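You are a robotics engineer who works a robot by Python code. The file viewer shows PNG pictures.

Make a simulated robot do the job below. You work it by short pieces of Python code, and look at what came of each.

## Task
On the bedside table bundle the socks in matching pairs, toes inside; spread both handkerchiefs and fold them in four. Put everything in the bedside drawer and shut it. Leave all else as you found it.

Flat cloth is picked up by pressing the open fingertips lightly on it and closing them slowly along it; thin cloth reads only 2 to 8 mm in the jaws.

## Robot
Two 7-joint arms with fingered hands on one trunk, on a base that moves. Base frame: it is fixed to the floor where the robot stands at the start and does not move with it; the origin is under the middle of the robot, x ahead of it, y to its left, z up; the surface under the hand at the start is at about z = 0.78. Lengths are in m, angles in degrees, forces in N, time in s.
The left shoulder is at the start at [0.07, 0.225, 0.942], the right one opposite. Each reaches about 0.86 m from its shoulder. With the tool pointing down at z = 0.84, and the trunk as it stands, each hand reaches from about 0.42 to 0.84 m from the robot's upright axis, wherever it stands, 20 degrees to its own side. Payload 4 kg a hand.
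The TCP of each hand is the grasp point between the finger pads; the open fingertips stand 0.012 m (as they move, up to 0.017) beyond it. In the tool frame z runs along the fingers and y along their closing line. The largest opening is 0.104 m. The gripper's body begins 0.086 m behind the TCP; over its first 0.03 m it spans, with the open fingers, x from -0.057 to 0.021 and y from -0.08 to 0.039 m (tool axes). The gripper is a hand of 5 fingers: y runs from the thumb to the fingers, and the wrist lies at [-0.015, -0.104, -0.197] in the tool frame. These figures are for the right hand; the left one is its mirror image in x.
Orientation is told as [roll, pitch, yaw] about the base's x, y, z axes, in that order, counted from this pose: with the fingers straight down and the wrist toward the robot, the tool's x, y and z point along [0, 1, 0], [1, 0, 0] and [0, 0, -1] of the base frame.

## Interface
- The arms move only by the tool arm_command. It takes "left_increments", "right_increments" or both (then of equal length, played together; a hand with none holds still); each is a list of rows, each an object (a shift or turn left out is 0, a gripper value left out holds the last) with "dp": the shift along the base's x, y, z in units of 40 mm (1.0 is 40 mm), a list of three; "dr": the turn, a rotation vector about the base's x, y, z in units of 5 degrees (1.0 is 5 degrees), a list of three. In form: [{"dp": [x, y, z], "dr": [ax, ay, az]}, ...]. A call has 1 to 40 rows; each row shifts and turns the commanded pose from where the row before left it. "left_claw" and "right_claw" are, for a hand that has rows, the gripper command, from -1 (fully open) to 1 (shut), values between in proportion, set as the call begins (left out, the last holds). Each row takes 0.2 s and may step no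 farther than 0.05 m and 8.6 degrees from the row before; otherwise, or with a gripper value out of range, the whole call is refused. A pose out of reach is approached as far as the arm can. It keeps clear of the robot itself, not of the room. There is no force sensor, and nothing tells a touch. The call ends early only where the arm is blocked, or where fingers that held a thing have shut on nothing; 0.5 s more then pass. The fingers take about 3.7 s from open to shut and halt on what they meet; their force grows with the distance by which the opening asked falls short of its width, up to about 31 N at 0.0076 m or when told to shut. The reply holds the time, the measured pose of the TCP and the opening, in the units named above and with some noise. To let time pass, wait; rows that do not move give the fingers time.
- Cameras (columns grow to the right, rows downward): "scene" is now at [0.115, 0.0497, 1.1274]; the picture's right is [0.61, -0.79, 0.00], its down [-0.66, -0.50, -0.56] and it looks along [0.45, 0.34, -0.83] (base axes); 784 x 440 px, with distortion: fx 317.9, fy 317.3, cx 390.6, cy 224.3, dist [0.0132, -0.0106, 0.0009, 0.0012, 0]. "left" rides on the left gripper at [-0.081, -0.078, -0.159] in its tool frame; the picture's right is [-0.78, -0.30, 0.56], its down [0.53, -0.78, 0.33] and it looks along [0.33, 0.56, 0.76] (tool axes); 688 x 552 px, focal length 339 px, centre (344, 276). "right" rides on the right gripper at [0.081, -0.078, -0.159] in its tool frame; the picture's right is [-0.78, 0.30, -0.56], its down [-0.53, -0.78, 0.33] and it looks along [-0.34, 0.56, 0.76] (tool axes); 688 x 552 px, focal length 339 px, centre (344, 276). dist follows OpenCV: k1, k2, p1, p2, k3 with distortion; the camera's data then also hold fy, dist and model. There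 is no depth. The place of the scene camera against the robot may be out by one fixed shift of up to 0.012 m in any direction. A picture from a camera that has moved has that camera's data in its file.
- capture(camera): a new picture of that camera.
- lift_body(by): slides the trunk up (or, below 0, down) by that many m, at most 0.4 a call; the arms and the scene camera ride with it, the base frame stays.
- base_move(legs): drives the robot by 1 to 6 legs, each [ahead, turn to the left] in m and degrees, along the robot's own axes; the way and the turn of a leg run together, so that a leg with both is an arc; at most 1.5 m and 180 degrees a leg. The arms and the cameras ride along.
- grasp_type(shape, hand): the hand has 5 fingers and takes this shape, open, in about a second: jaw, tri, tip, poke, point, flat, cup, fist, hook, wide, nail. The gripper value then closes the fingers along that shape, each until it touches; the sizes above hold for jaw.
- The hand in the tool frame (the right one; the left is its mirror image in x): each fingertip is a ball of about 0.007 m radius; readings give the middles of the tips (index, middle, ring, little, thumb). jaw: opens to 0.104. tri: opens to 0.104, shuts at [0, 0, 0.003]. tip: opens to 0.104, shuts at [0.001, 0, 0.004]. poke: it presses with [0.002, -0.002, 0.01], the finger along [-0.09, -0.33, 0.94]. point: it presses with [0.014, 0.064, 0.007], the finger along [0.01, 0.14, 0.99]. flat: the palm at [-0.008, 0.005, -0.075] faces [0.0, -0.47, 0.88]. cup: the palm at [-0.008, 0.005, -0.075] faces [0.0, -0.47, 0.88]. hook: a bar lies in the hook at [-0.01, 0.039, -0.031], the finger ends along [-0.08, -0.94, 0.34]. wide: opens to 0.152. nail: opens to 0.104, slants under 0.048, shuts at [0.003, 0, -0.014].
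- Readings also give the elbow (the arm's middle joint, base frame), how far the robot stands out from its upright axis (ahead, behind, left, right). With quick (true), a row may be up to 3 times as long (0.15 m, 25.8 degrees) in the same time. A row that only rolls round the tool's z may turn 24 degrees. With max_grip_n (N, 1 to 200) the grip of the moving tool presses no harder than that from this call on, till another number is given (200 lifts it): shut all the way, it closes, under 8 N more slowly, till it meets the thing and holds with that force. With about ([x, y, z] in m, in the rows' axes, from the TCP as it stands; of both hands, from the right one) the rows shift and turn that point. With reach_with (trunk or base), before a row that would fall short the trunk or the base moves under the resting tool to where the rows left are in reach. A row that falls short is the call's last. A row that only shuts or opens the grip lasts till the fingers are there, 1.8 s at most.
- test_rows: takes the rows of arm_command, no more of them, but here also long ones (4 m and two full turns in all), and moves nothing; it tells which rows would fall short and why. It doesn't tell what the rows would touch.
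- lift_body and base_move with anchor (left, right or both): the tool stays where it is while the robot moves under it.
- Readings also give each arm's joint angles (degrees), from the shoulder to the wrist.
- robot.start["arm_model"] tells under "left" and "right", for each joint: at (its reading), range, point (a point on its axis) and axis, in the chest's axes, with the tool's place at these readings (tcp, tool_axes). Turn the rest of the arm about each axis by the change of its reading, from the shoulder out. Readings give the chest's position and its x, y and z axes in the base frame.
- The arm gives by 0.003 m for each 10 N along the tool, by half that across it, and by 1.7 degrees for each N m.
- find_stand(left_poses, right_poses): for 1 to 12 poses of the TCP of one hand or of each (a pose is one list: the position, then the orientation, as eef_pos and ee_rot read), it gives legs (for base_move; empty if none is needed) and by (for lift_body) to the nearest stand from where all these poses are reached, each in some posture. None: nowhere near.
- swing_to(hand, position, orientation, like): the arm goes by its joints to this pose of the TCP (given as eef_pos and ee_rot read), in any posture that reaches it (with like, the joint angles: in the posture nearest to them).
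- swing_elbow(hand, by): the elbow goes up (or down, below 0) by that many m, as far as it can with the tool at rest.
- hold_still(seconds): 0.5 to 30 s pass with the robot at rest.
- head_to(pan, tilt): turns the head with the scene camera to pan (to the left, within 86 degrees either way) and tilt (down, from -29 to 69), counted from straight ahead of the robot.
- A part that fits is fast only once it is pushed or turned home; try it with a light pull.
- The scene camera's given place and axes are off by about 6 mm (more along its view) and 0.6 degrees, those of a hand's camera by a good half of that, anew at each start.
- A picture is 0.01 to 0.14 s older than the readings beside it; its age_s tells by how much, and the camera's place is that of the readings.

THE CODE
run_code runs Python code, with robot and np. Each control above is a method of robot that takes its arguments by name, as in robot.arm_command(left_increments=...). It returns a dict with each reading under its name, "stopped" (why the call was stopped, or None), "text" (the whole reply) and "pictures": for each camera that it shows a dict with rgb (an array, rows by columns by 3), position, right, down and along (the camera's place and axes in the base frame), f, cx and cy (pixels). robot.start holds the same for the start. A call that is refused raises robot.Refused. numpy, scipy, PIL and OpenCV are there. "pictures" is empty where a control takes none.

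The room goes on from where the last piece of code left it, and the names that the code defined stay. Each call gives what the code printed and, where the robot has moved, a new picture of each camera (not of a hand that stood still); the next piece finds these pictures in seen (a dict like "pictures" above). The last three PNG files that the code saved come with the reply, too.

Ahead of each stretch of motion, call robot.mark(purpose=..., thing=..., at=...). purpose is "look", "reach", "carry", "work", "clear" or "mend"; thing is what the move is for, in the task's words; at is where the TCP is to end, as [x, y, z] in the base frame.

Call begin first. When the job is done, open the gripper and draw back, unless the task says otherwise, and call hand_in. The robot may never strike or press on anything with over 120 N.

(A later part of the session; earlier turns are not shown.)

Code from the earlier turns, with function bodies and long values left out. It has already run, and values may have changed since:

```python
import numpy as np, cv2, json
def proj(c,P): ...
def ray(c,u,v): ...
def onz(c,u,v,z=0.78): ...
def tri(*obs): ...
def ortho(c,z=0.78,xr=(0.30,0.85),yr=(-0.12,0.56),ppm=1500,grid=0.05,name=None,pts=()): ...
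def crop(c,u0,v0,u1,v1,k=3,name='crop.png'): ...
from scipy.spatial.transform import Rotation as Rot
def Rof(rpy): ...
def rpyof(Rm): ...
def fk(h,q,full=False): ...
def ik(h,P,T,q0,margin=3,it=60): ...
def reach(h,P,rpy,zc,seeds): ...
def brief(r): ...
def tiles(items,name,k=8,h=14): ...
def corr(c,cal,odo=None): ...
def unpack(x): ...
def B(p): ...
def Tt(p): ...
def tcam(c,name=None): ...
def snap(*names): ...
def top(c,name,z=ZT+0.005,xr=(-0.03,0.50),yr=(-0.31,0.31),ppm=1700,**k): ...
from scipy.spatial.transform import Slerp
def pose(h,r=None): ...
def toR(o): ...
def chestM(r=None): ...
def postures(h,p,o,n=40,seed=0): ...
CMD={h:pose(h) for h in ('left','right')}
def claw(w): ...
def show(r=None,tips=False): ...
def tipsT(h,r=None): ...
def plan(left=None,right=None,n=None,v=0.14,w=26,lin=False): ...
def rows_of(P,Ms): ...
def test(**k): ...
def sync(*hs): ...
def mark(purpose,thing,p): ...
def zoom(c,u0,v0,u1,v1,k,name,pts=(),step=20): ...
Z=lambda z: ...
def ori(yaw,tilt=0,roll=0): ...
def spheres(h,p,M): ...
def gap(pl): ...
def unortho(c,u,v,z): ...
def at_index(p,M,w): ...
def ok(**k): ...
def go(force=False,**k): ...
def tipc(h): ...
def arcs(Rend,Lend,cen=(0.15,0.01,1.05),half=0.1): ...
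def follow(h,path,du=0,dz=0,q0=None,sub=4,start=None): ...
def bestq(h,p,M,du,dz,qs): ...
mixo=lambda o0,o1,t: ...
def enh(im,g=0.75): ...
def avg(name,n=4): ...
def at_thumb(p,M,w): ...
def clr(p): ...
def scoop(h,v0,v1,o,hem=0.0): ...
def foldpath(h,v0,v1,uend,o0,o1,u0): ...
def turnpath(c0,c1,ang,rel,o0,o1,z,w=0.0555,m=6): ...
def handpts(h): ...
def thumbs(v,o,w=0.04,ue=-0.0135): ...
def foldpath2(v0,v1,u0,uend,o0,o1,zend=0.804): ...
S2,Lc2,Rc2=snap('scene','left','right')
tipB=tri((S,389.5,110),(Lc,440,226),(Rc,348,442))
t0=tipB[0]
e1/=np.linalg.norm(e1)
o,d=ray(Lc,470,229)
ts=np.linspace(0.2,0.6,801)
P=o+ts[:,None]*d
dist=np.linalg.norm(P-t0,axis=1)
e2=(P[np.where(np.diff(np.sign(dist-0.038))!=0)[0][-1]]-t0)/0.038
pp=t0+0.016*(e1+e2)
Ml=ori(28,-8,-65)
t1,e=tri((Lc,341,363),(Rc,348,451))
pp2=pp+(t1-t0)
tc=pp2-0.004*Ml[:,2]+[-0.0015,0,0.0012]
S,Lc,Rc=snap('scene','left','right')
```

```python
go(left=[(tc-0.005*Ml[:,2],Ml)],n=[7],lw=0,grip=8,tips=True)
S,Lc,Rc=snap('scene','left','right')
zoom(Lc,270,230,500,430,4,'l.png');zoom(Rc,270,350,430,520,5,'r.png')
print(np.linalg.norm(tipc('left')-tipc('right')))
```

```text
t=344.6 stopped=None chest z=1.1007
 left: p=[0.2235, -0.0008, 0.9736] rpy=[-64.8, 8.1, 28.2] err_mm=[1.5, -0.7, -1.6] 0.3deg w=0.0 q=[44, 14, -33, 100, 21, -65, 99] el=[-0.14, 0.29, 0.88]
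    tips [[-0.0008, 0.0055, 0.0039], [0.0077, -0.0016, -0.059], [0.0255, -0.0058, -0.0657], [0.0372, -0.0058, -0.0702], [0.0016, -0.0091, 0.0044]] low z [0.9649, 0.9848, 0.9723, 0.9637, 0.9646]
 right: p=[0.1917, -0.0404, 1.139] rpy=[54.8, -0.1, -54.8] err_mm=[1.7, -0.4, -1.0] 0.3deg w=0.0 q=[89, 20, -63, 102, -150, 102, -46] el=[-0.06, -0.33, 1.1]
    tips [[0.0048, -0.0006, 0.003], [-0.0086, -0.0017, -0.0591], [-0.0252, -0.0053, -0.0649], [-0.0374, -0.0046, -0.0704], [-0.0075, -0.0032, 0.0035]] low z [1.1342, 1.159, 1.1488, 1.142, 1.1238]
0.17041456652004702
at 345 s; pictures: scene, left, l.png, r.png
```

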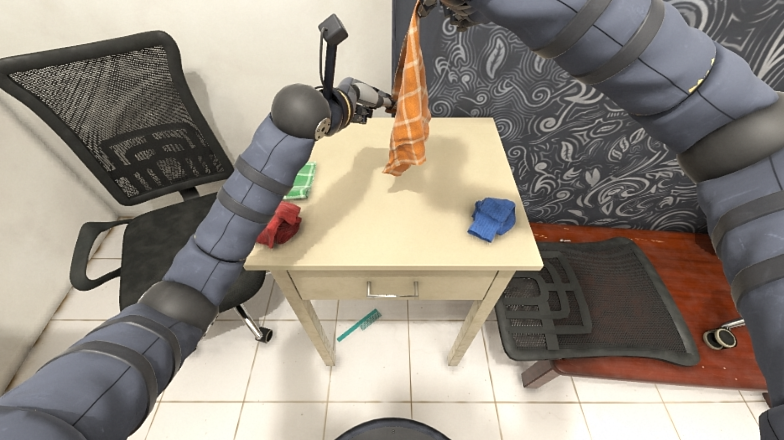

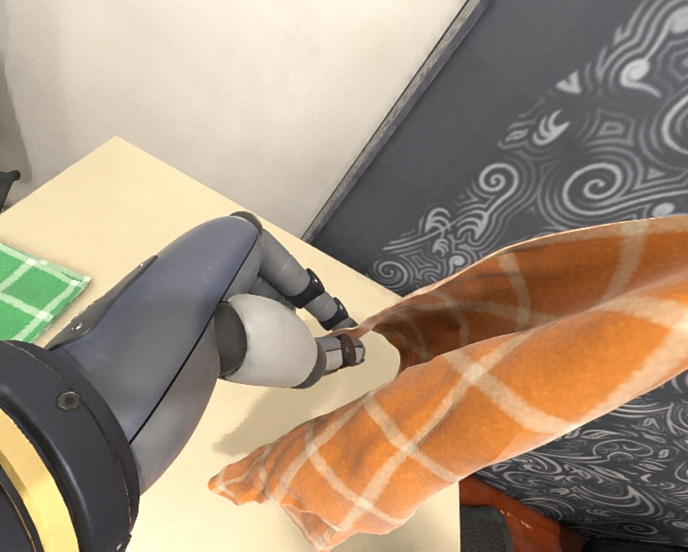

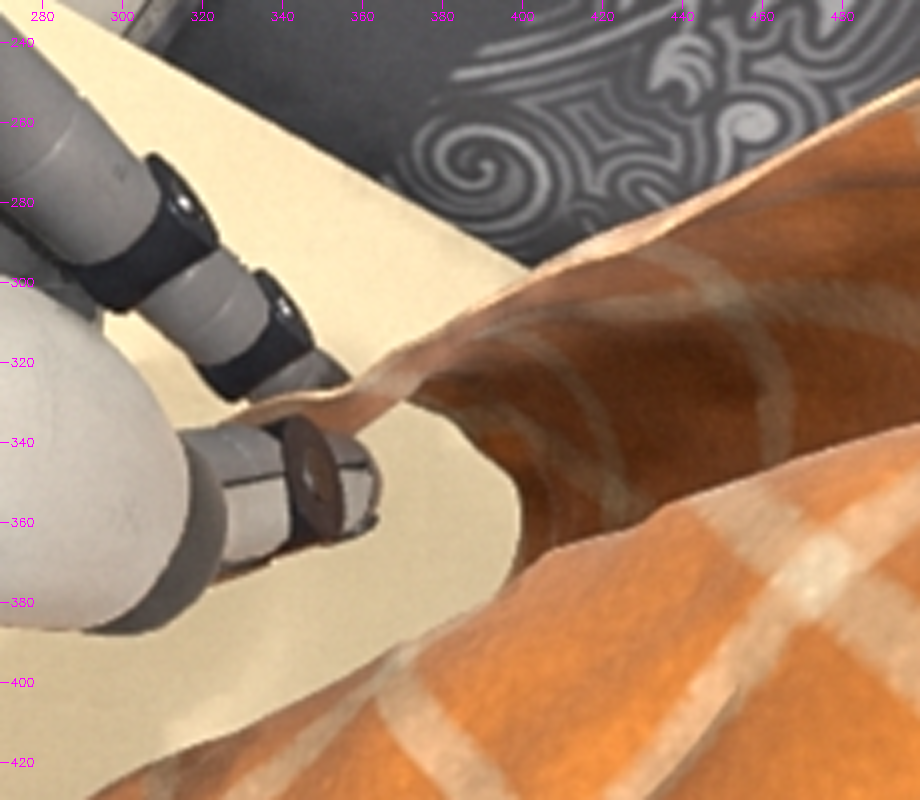

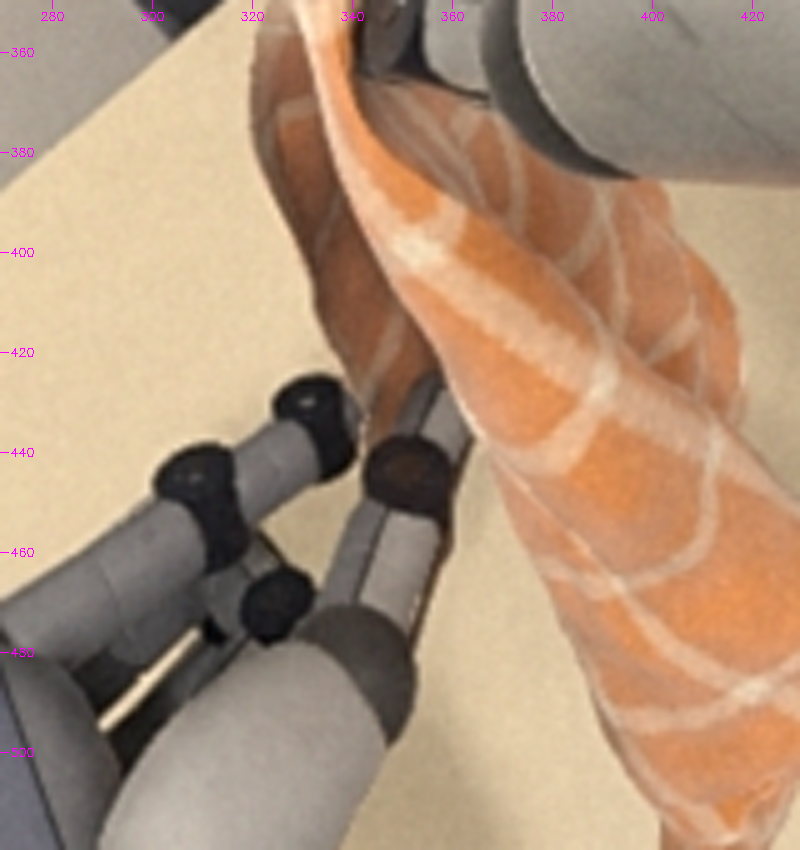

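```python
l0,r0=CMD['left'][0],CMD['right'][0]
d0=(l0-r0)/np.linalg.norm(l0-r0); cA=(l0+r0)/2; cB=np.array([0.225,0.02,1.05])
Lend,Rend=ori(-25,30,-18),ori(-20,10,55)
sl=Slerp([0,1],Rot.from_matrix([CMD['left'][1],Lend]));sr=Slerp([0,1],Rot.from_matrix([CMD['right'][1],Rend]))
Lw,Rw=[],[]
for t,hf in ((1/3,0.09),(2/3,0.095),(1,0.098)):
    d=(1-t)*d0+t*np.array([0,1,0]);d/=np.linalg.norm(d);c=cA+(cB-cA)*t
    Lw.append((c+hf*d,sl(t).as_matrix()));Rw.append((c-hf*d,sr(t).as_matrix()))
print(ok(left=Lw,right=Rw,n=[6,6,6]))
mark('work','orange handkerchief: open it out between both hands',Rw[-1][0])
go(left=Lw,right=Rw,n=[6,6,6],tips=True)
S,Lc,Rc=snap('scene','left','right')
zoom(S,290,20,490,200,5,'s.png')
```

```text
(True, 'every row is in reach', np.float64(0.061))
t=348.6 stopped=None chest z=1.1007
 left: p=[0.2261, 0.1175, 1.0485] rpy=[-17.9, -30.1, -25.1] err_mm=[1.1, -0.5, -1.5] 0.2deg w=0.0 q=[64, 39, -41, 92, 70, -52, 15] el=[-0.13, 0.42, 1.0]
    tips [[-0.0008, 0.0055, 0.0039], [0.0077, -0.0016, -0.059], [0.0247, -0.0056, -0.0655], [0.0372, -0.0058, -0.0702], [0.0011, -0.0076, 0.0039]] low z [1.0413, 1.0872, 1.086, 1.0865, 1.0342]
 right: p=[0.2269, -0.0778, 1.0495] rpy=[55.2, -10.1, -20.0] err_mm=[1.9, 0.2, -0.5] 0.2deg w=0.0 q=[76, 42, -67, 102, -140, 48, -77] el=[-0.13, -0.44, 1.05]
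    tips [[0.0048, -0.0006, 0.003], [-0.0086, -0.0017, -0.0591], [-0.0252, -0.0053, -0.0649], [-0.0374, -0.0046, -0.0704], [-0.0085, -0.0031, 0.0038]] low z [1.0446, 1.0685, 1.0577, 1.051, 1.0329]
at 349 s; pictures: scene, right, left, s.png
```

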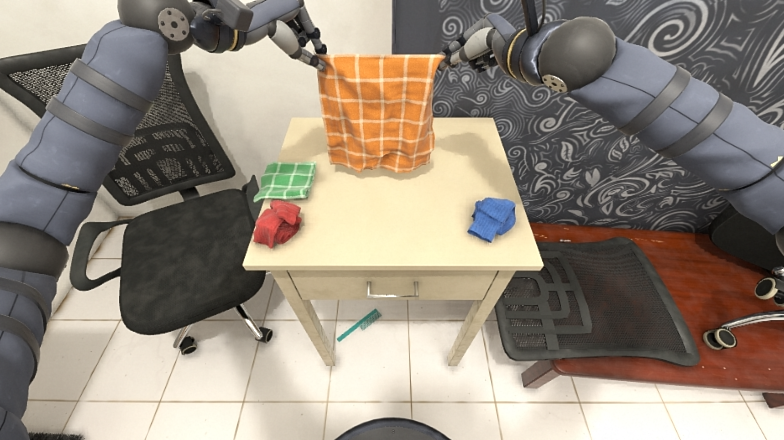

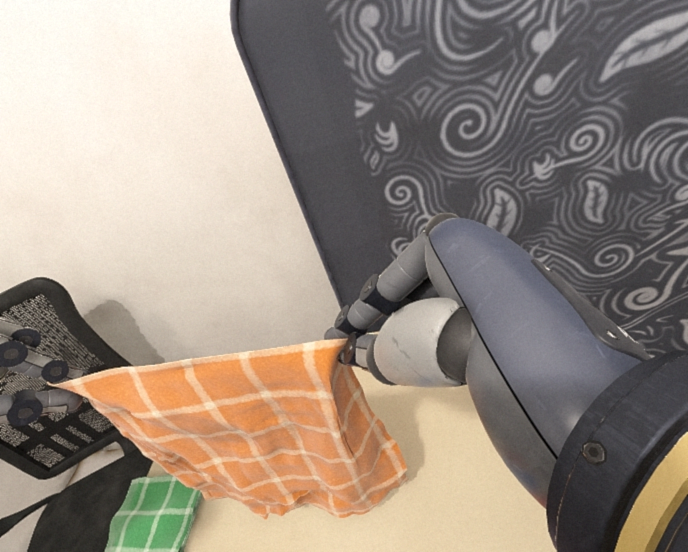

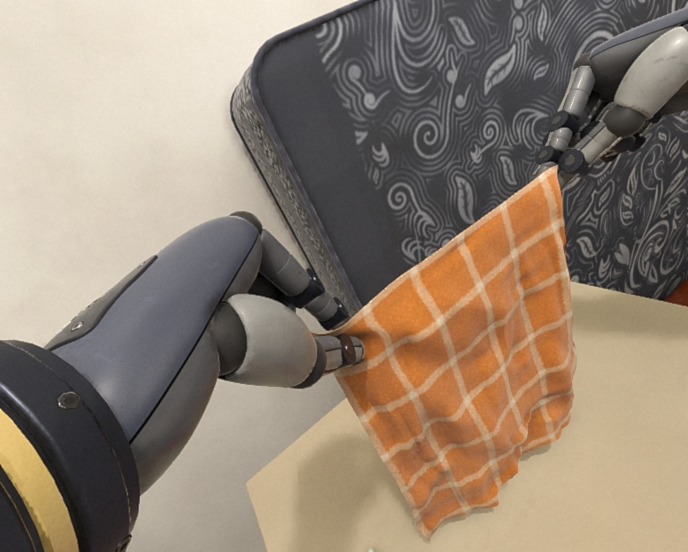

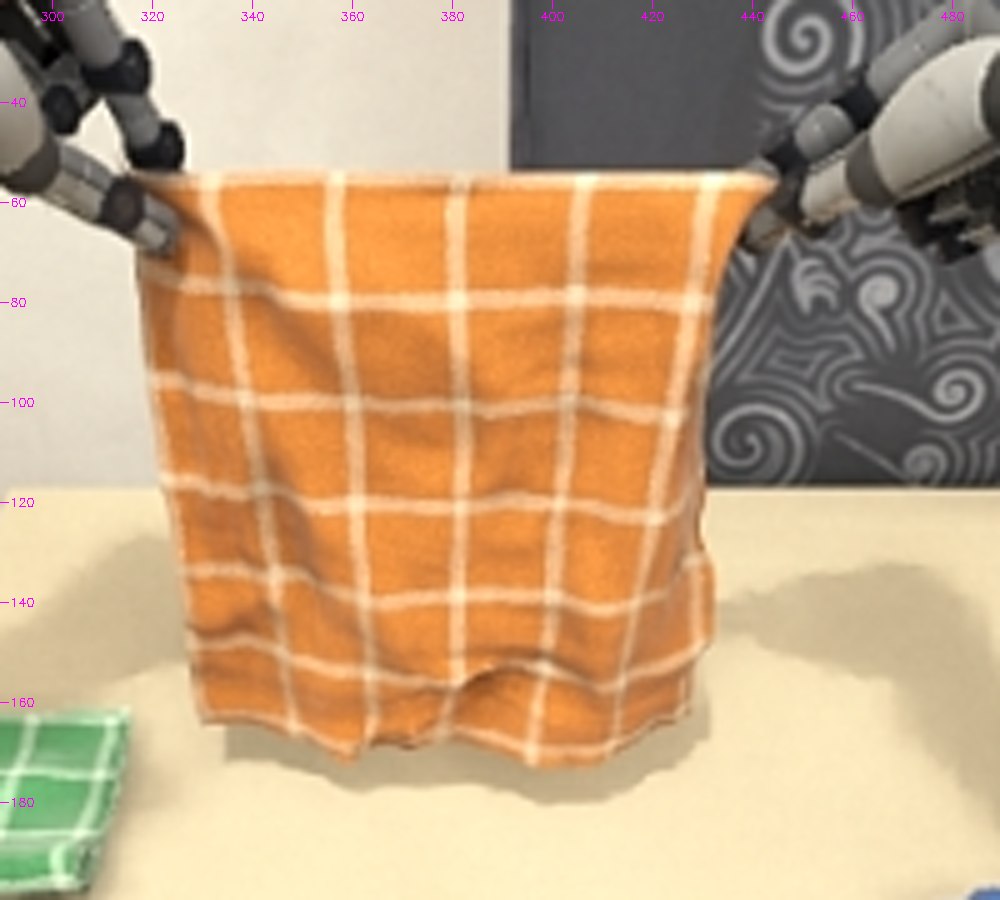

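```python
print('BL',tri((S,330,164),(Lc,428,541)),'BR',tri((S,428,162),(Rc,405,478)),'c31',tri((S,381,80),(Lc,437,326),(Rc,204,408)),'top3',tri((S,381,54),(Lc,413,269),(Rc,186,361)))
vl,vr=0.121,-0.076
b0,b1=(-25,32,-18),(-25,45,-15);a0,a1=(-20,10,55),(-15,18,48)
Lw=[((0.262,vl,1.03),mixo(b0,b1,0)),((0.228,vl,0.985),mixo(b0,b1,0.1)),((0.128,vl,0.893),mixo(b0,b1,0.55)),((0.048,vl,0.825),mixo(b0,b1,0.9)),((0.012,vl,0.803),mixo(b0,b1,1))]
Rw=[((0.262,vr,1.03),mixo(a0,a1,0)),((0.228,vr,0.985),mixo(a0,a1,0.1)),((0.128,vr,0.895),mixo(a0,a1,0.55)),((0.048,vr,0.832),mixo(a0,a1,0.9)),((0.012,vr,0.81),mixo(a0,a1,1))]
print(ok(left=Lw,right=Rw,n=[3,4,7,6,4]))
for p,M in Rw[2:]: print((p+handpts('right')@M.T).round(3)[[3,7,8]].tolist())
```

```text
BL (array([0.23473   , 0.13847139, 0.81618028]), [0.0003, 0.0003]) BR (array([ 0.23772484, -0.07753773,  0.82117401]), [0.0019, 0.0019]) c31 (array([0.23574093, 0.03748023, 1.00107849]), [0.0174, 0.0132, 0.0079]) top3 (array([0.24791131, 0.03353872, 1.04163139]), [0.0136, 0.0104, 0.0082])
(True, 'every row is in reach', np.float64(0.162))
[[0.097, -0.148, 0.908], [0.13, -0.151, 0.901], [0.09, -0.179, 0.918]]
[[0.018, -0.148, 0.848], [0.051, -0.151, 0.842], [0.011, -0.178, 0.859]]
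[[-0.018, -0.148, 0.827], [0.016, -0.15, 0.821], [-0.025, -0.178, 0.838]]
at 350 s; pictures: scene
```

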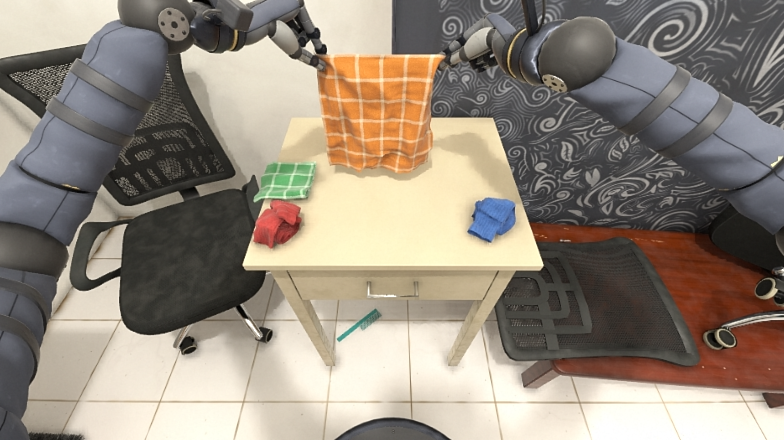

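```python
mark('work','orange handkerchief: spread it on the table',Rw[-1][0])
go(left=Lw,right=Rw,n=[3,4,7,6,4],tips=True)
S,Lc,Rc=snap('scene','left','right')
top(S,'t.png',xr=(-0.08,0.3),ppm=1900)
```

```text
t=355.4 stopped=None chest z=1.1008
 left: p=[0.0134, 0.121, 0.8021] rpy=[-14.9, -44.6, -25.0] err_mm=[1.4, -0.0, -0.9] 0.4deg w=0.0 q=[-10, 45, -22, 124, 25, -10, 21] el=[-0.4, 0.45, 0.86]
    tips [[-0.0008, 0.0055, 0.0039], [0.0077, -0.0016, -0.059], [0.0247, -0.0056, -0.0655], [0.0372, -0.0058, -0.0702], [0.0011, -0.0076, 0.0039]] low z [0.7964, 0.8332, 0.8317, 0.8325, 0.7869]
 right: p=[0.0139, -0.0759, 0.8101] rpy=[48.3, -18.0, -15.1] err_mm=[1.9, 0.1, 0.1] 0.3deg w=0.0 q=[-14, 9, -13, 131, -164, 44, -141] el=[-0.44, -0.27, 0.78]
    tips [[0.0048, -0.0006, 0.003], [-0.0086, -0.0017, -0.0591], [-0.0252, -0.0053, -0.0649], [-0.0374, -0.0046, -0.0704], [-0.0085, -0.0031, 0.0038]] low z [0.8044, 0.8339, 0.8246, 0.8197, 0.7937]
at 355 s; pictures: scene, right, left, t.png
```

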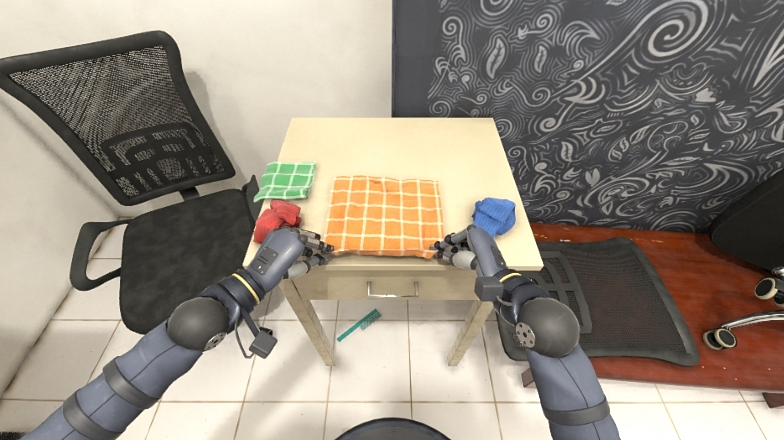

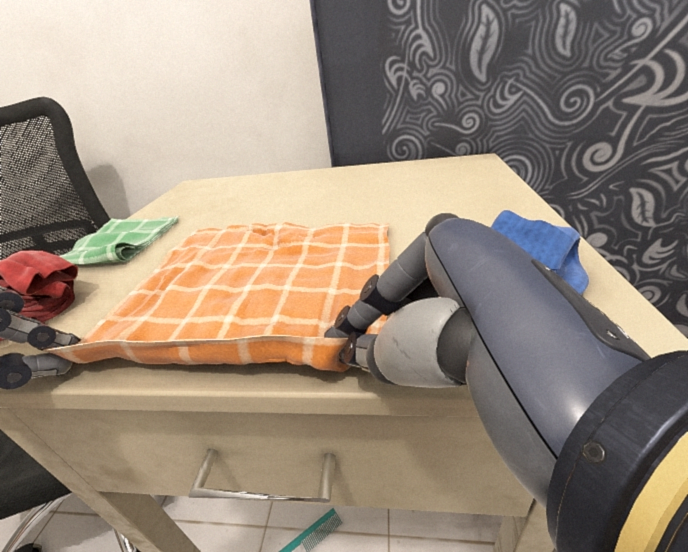

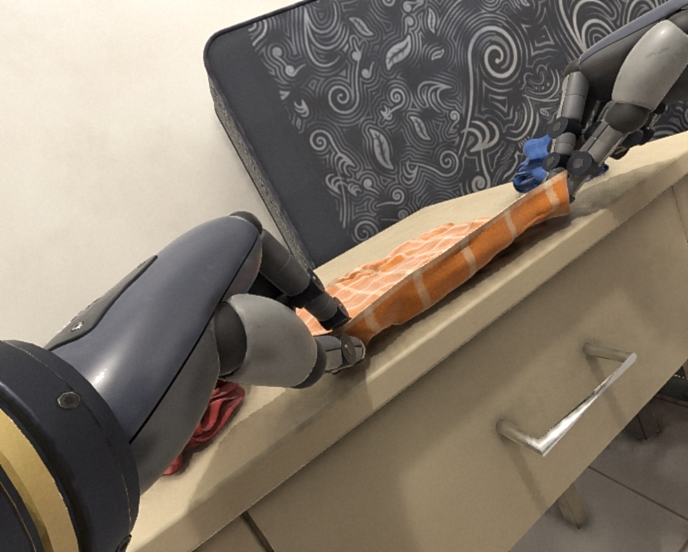

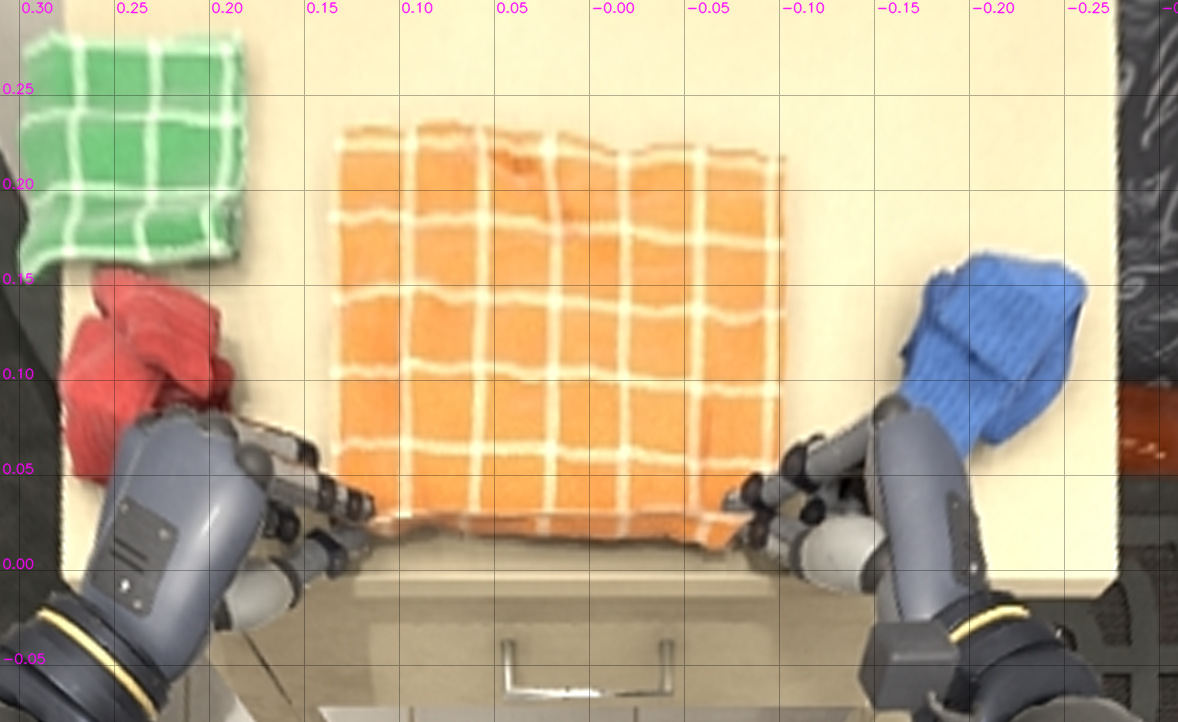

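```python
for o in [(0,22,48),(5,25,45),(10,25,45),(15,30,40)]:
    Lw=[((-0.014,vl+0.001,0.792),ori(-25,52,-15))];Rw=[((-0.011,vr-0.001,0.80),ori(*o))]
    Lw2=[((-0.016,vl+0.002,0.792),None),((-0.03,vl+0.008,0.792),None)];Rw2=[((-0.014,vr-0.003,0.801),None),((-0.03,vr-0.018,0.803),None)]
    r=ok(left=Lw+Lw2,right=Rw+Rw2,n=[5,4,6]);print(o,r)
    if r[0]:break
go(left=Lw,right=Rw,n=[5],tips=True)
S,Lc,Rc=snap('scene','left','right')
top(S,'t.png',xr=(-0.08,0.3),yr=(-0.2,0.22),ppm=2400)
```

```text
(0, 22, 48) (True, 'every row is in reach', np.float64(0.163))
t=356.8 stopped=None chest z=1.1008
 left: p=[-0.0123, 0.1211, 0.7903] rpy=[-14.9, -51.6, -25.0] err_mm=[1.7, -0.9, -1.7] 0.4deg w=0.0 q=[-18, 43, -21, 122, 21, 3, 18] el=[-0.43, 0.44, 0.86]
    tips [[-0.003, 0.0063, 0.0046], [0.0077, -0.0016, -0.059], [0.0247, -0.0056, -0.0655], [0.0372, -0.0058, -0.0702], [0.0003, -0.008, 0.0038]] low z [0.786, 0.8162, 0.8143, 0.815, 0.7747]
 right: p=[-0.0095, -0.077, 0.7995] rpy=[48.1, -22.0, -0.0] err_mm=[1.5, -0.0, -0.5] 0.1deg w=0.0 q=[-12, 29, -17, 127, -142, 31, -149] el=[-0.42, -0.38, 0.81]
    tips [[0.0048, -0.0006, 0.003], [-0.0086, -0.0017, -0.0591], [-0.0252, -0.0053, -0.0649], [-0.0374, -0.0046, -0.0704], [-0.0085, -0.0031, 0.0038]] low z [0.7937, 0.8225, 0.8133, 0.8086, 0.7831]
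at 357 s; pictures: scene, right, left, t.png
```

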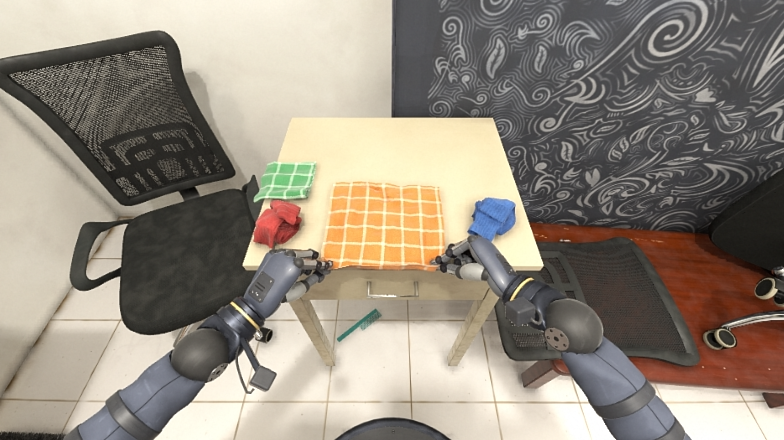

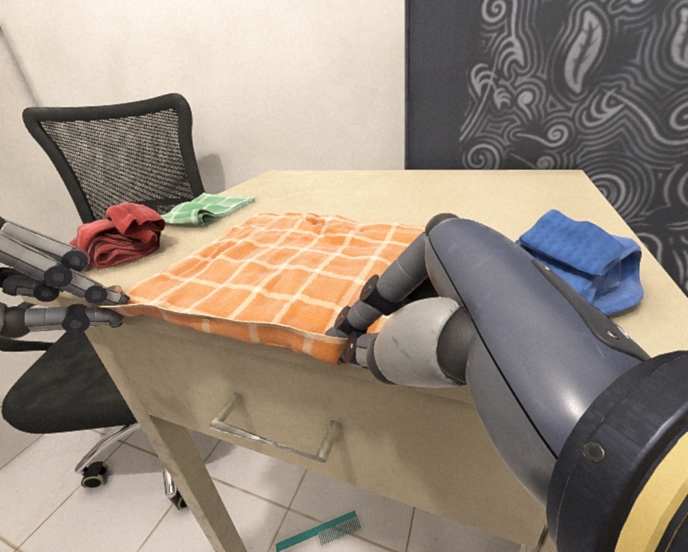

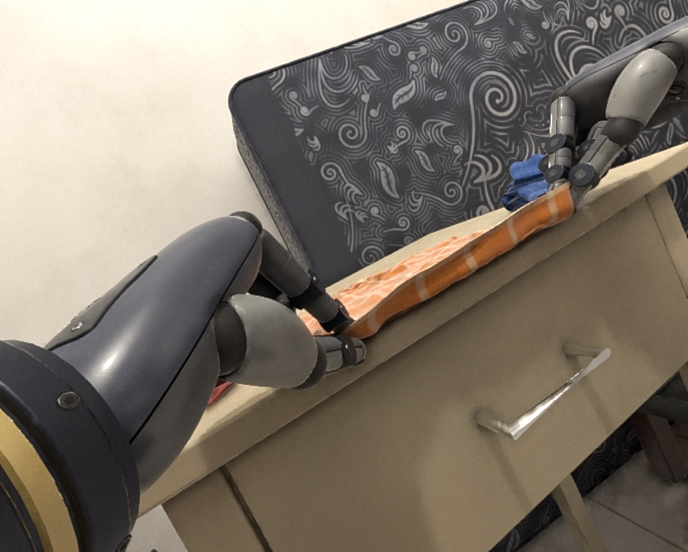

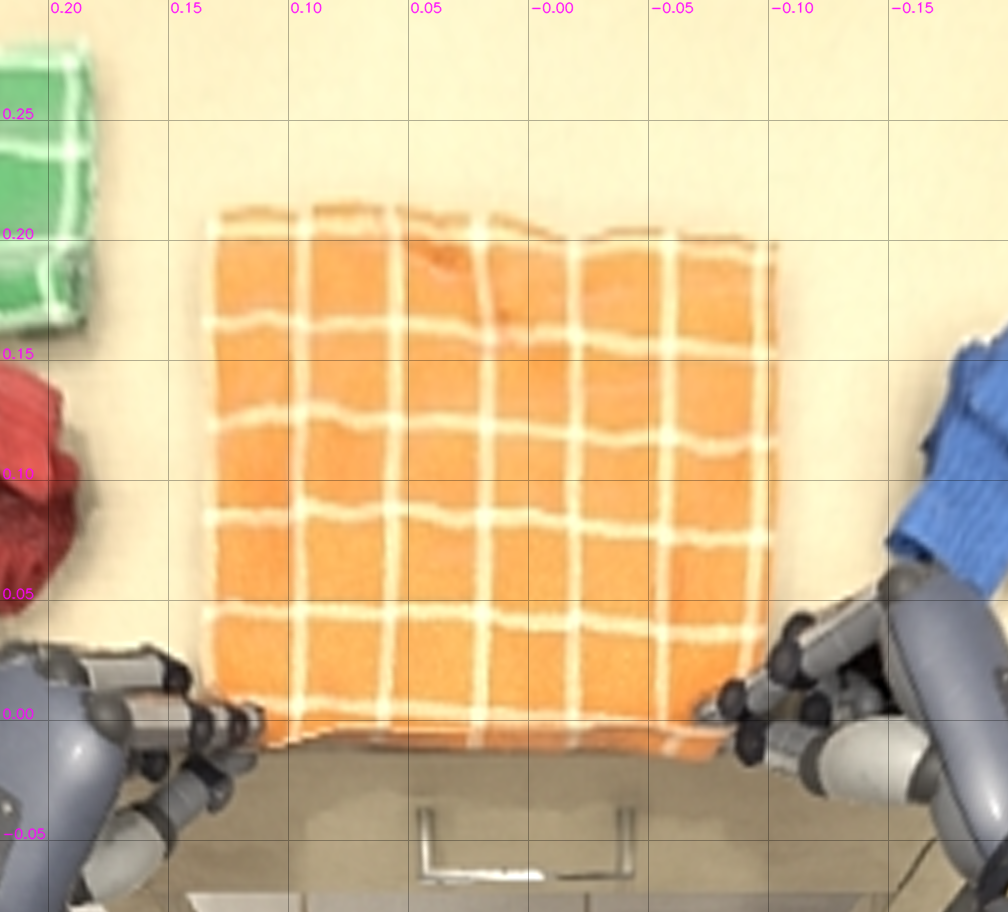

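```python
mark('clear','orange handkerchief: let it lie spread',Rw2[-1][0])
go(left=Lw2,right=Rw2,n=[4,6],lw=0.058,rw=0.058,grip=200,tips=True)
S,Lc,Rc=snap('scene','left','right')
top(S,'t.png',xr=(-0.08,0.3),yr=(-0.2,0.22),ppm=2400)
```

```text
t=360.2 stopped=None chest z=1.1006
 left: p=[-0.0282, 0.1287, 0.7912] rpy=[-14.9, -51.6, -25.0] err_mm=[1.8, -0.3, -0.8] 0.4deg w=0.0577 q=[-22, 44, -18, 124, 21, 5, 18] el=[-0.45, 0.45, 0.87]
    tips [[0.0003, 0.0358, 0.0041], [0.0084, -0.0038, -0.0469], [0.0248, -0.0072, -0.0551], [0.0365, -0.008, -0.0618], [-0.0002, -0.0365, 0.0033]] low z [0.8097, 0.808, 0.8077, 0.8092, 0.7536]
 right: p=[-0.0293, -0.0944, 0.8027] rpy=[48.2, -22.0, -0.0] err_mm=[0.7, -0.4, -0.3] 0.2deg w=0.0588 q=[-16, 33, -14, 130, -139, 29, -149] el=[-0.44, -0.4, 0.83]
    tips [[0.0005, 0.0364, 0.004], [-0.0095, -0.0032, -0.0472], [-0.0247, -0.0066, -0.055], [-0.0366, -0.0084, -0.0627], [-0.0001, -0.037, 0.0031]] low z [0.8072, 0.8171, 0.8101, 0.806, 0.7799]
at 360 s; pictures: scene, right, left, t.png
```

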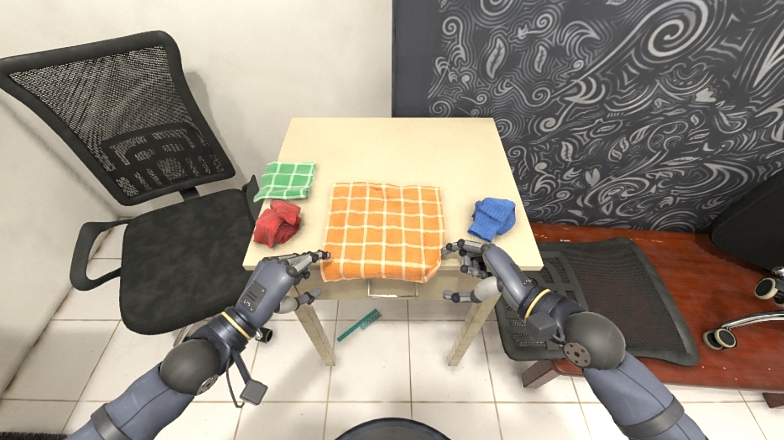

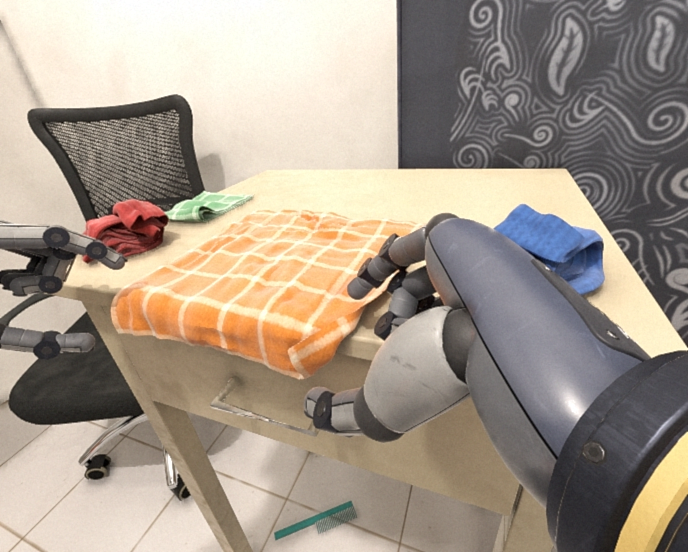

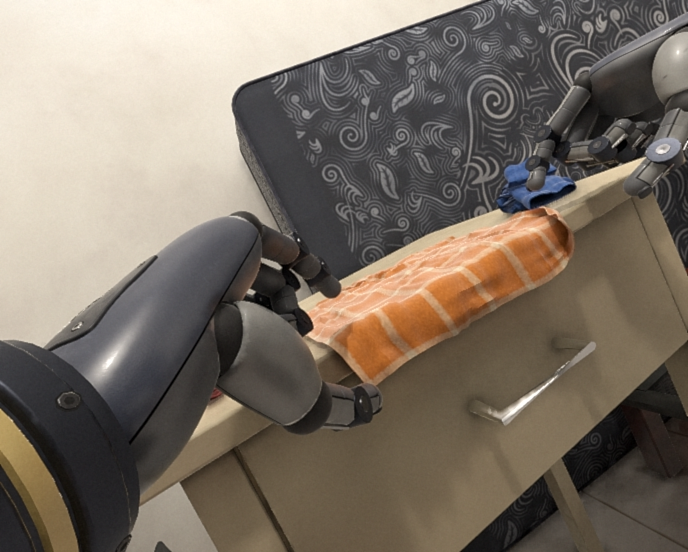

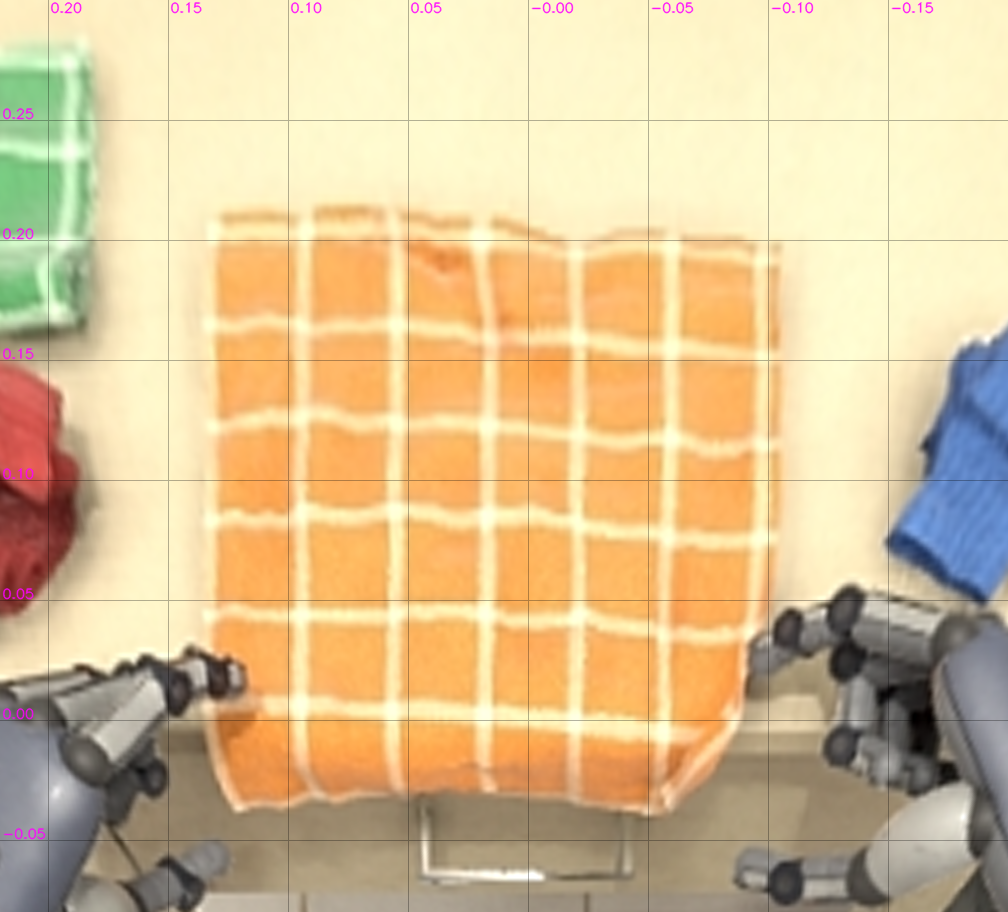

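```python
S,Lc,Rc=avg('scene'),avg('left'),avg('right')
zoom(Rc,250,260,400,400,7,'r.png',step=10);zoom(Lc,500,190,600,290,10,'l.png',step=10);zoom(S,400,230,460,295,15,'s.png',step=10)
```

```text
at 360 s; pictures: r.png, l.png, s.png
```

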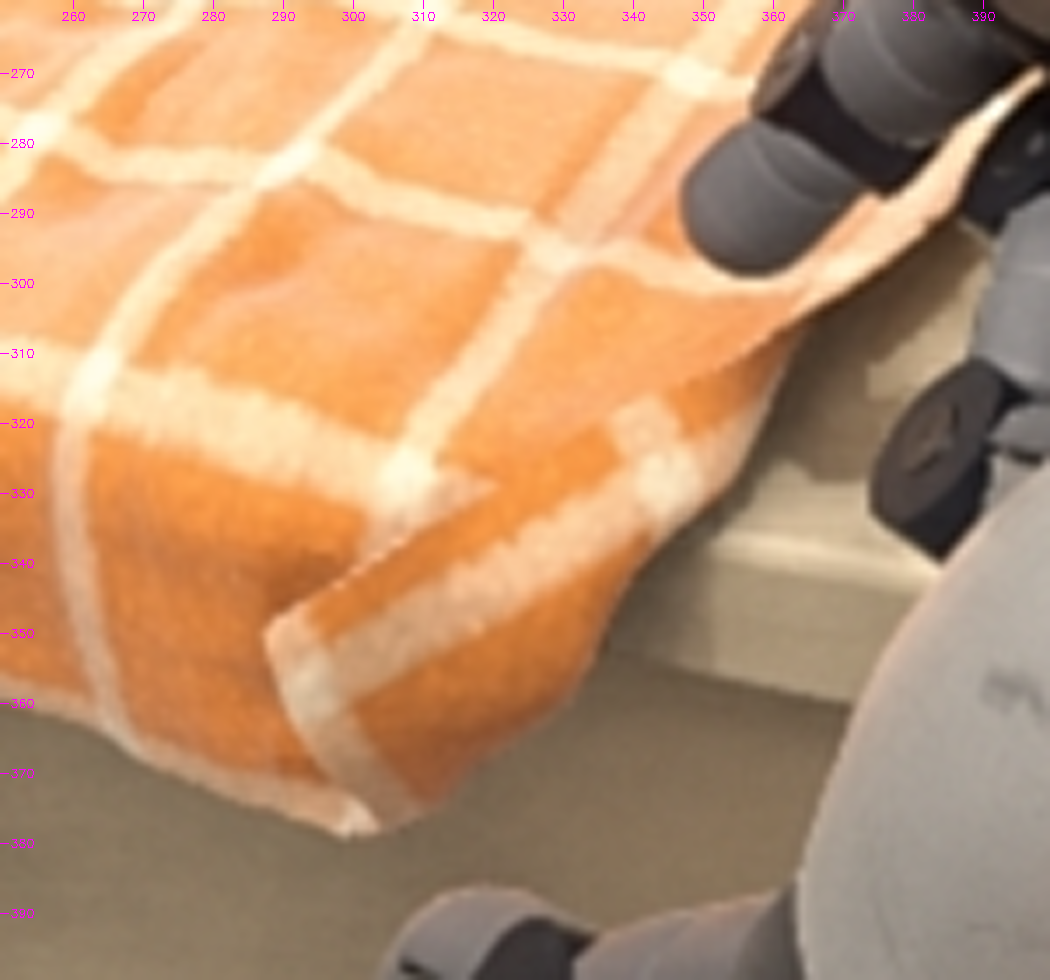

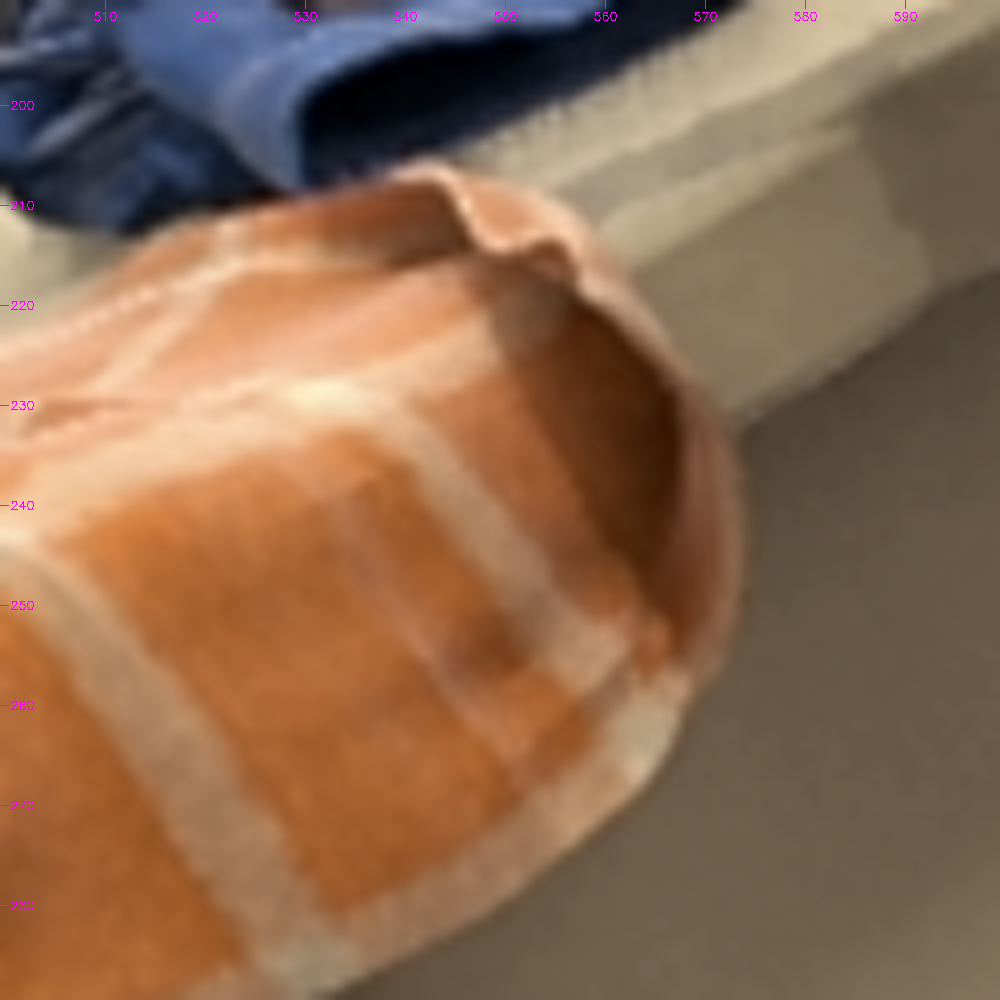

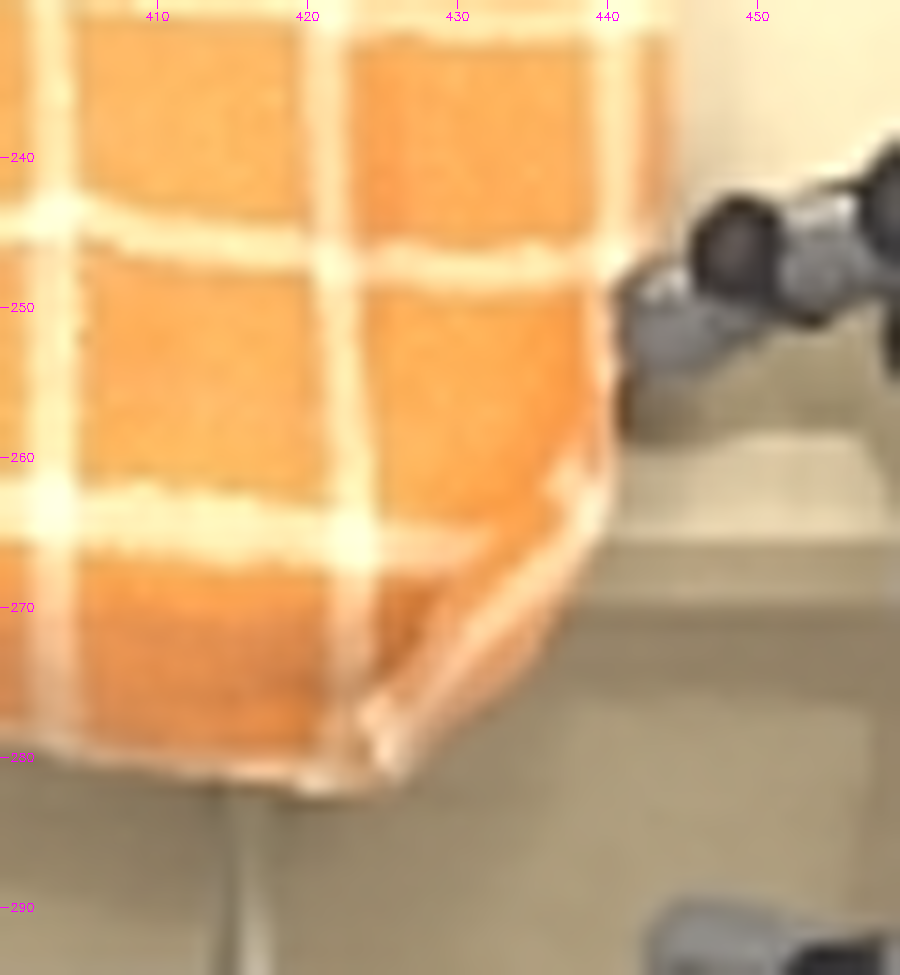

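```python
for nm,o in dict(tip=((Rc,288,350),(S,423.5,277)),cr=((Rc,345,329),(S,438.5,263.5)),edge=((Rc,341,317),(S,437,260.5)),hem5=((Rc,300,378),(S,421.5,282),(Lc,563,265)),c5=((Rc,308,329),(S,423,266),(Lc,533,230)),fold=((Rc,310,375),(S,427,281)),Lc=((Rc,112,330),(S,325,280),(Lc,366,384))).items():
    p,e=tri(*o); print(nm,p.round(4),e)
zoom(Lc,300,310,430,420,8,'l.png',step=10);zoom(Rc,90,270,200,360,8,'r.png',step=10);zoom(S,305,245,375,295,14,'s.png',step=10)
```

```text
tip [-0.0304 -0.0551  0.786 ] [0.0002, 0.0002]
cr [-0.0042 -0.084   0.7884] [0.0001, 0.0001]
edge [-0.0019 -0.0807  0.7956] [0.0002, 0.0002]
hem5 [-0.0208 -0.0533  0.751 ] [0.0006, 0.002, 0.0016]
c5 [-0.005  -0.0559  0.7827] [0.0005, 0.0009, 0.0006]
fold [-0.0252 -0.0641  0.7614] [0.0004, 0.0004]
Lc [-0.0237  0.1279  0.7598] [0.0012, 0.0022, 0.0015]
at 360 s; pictures: l.png, r.png, s.png
```

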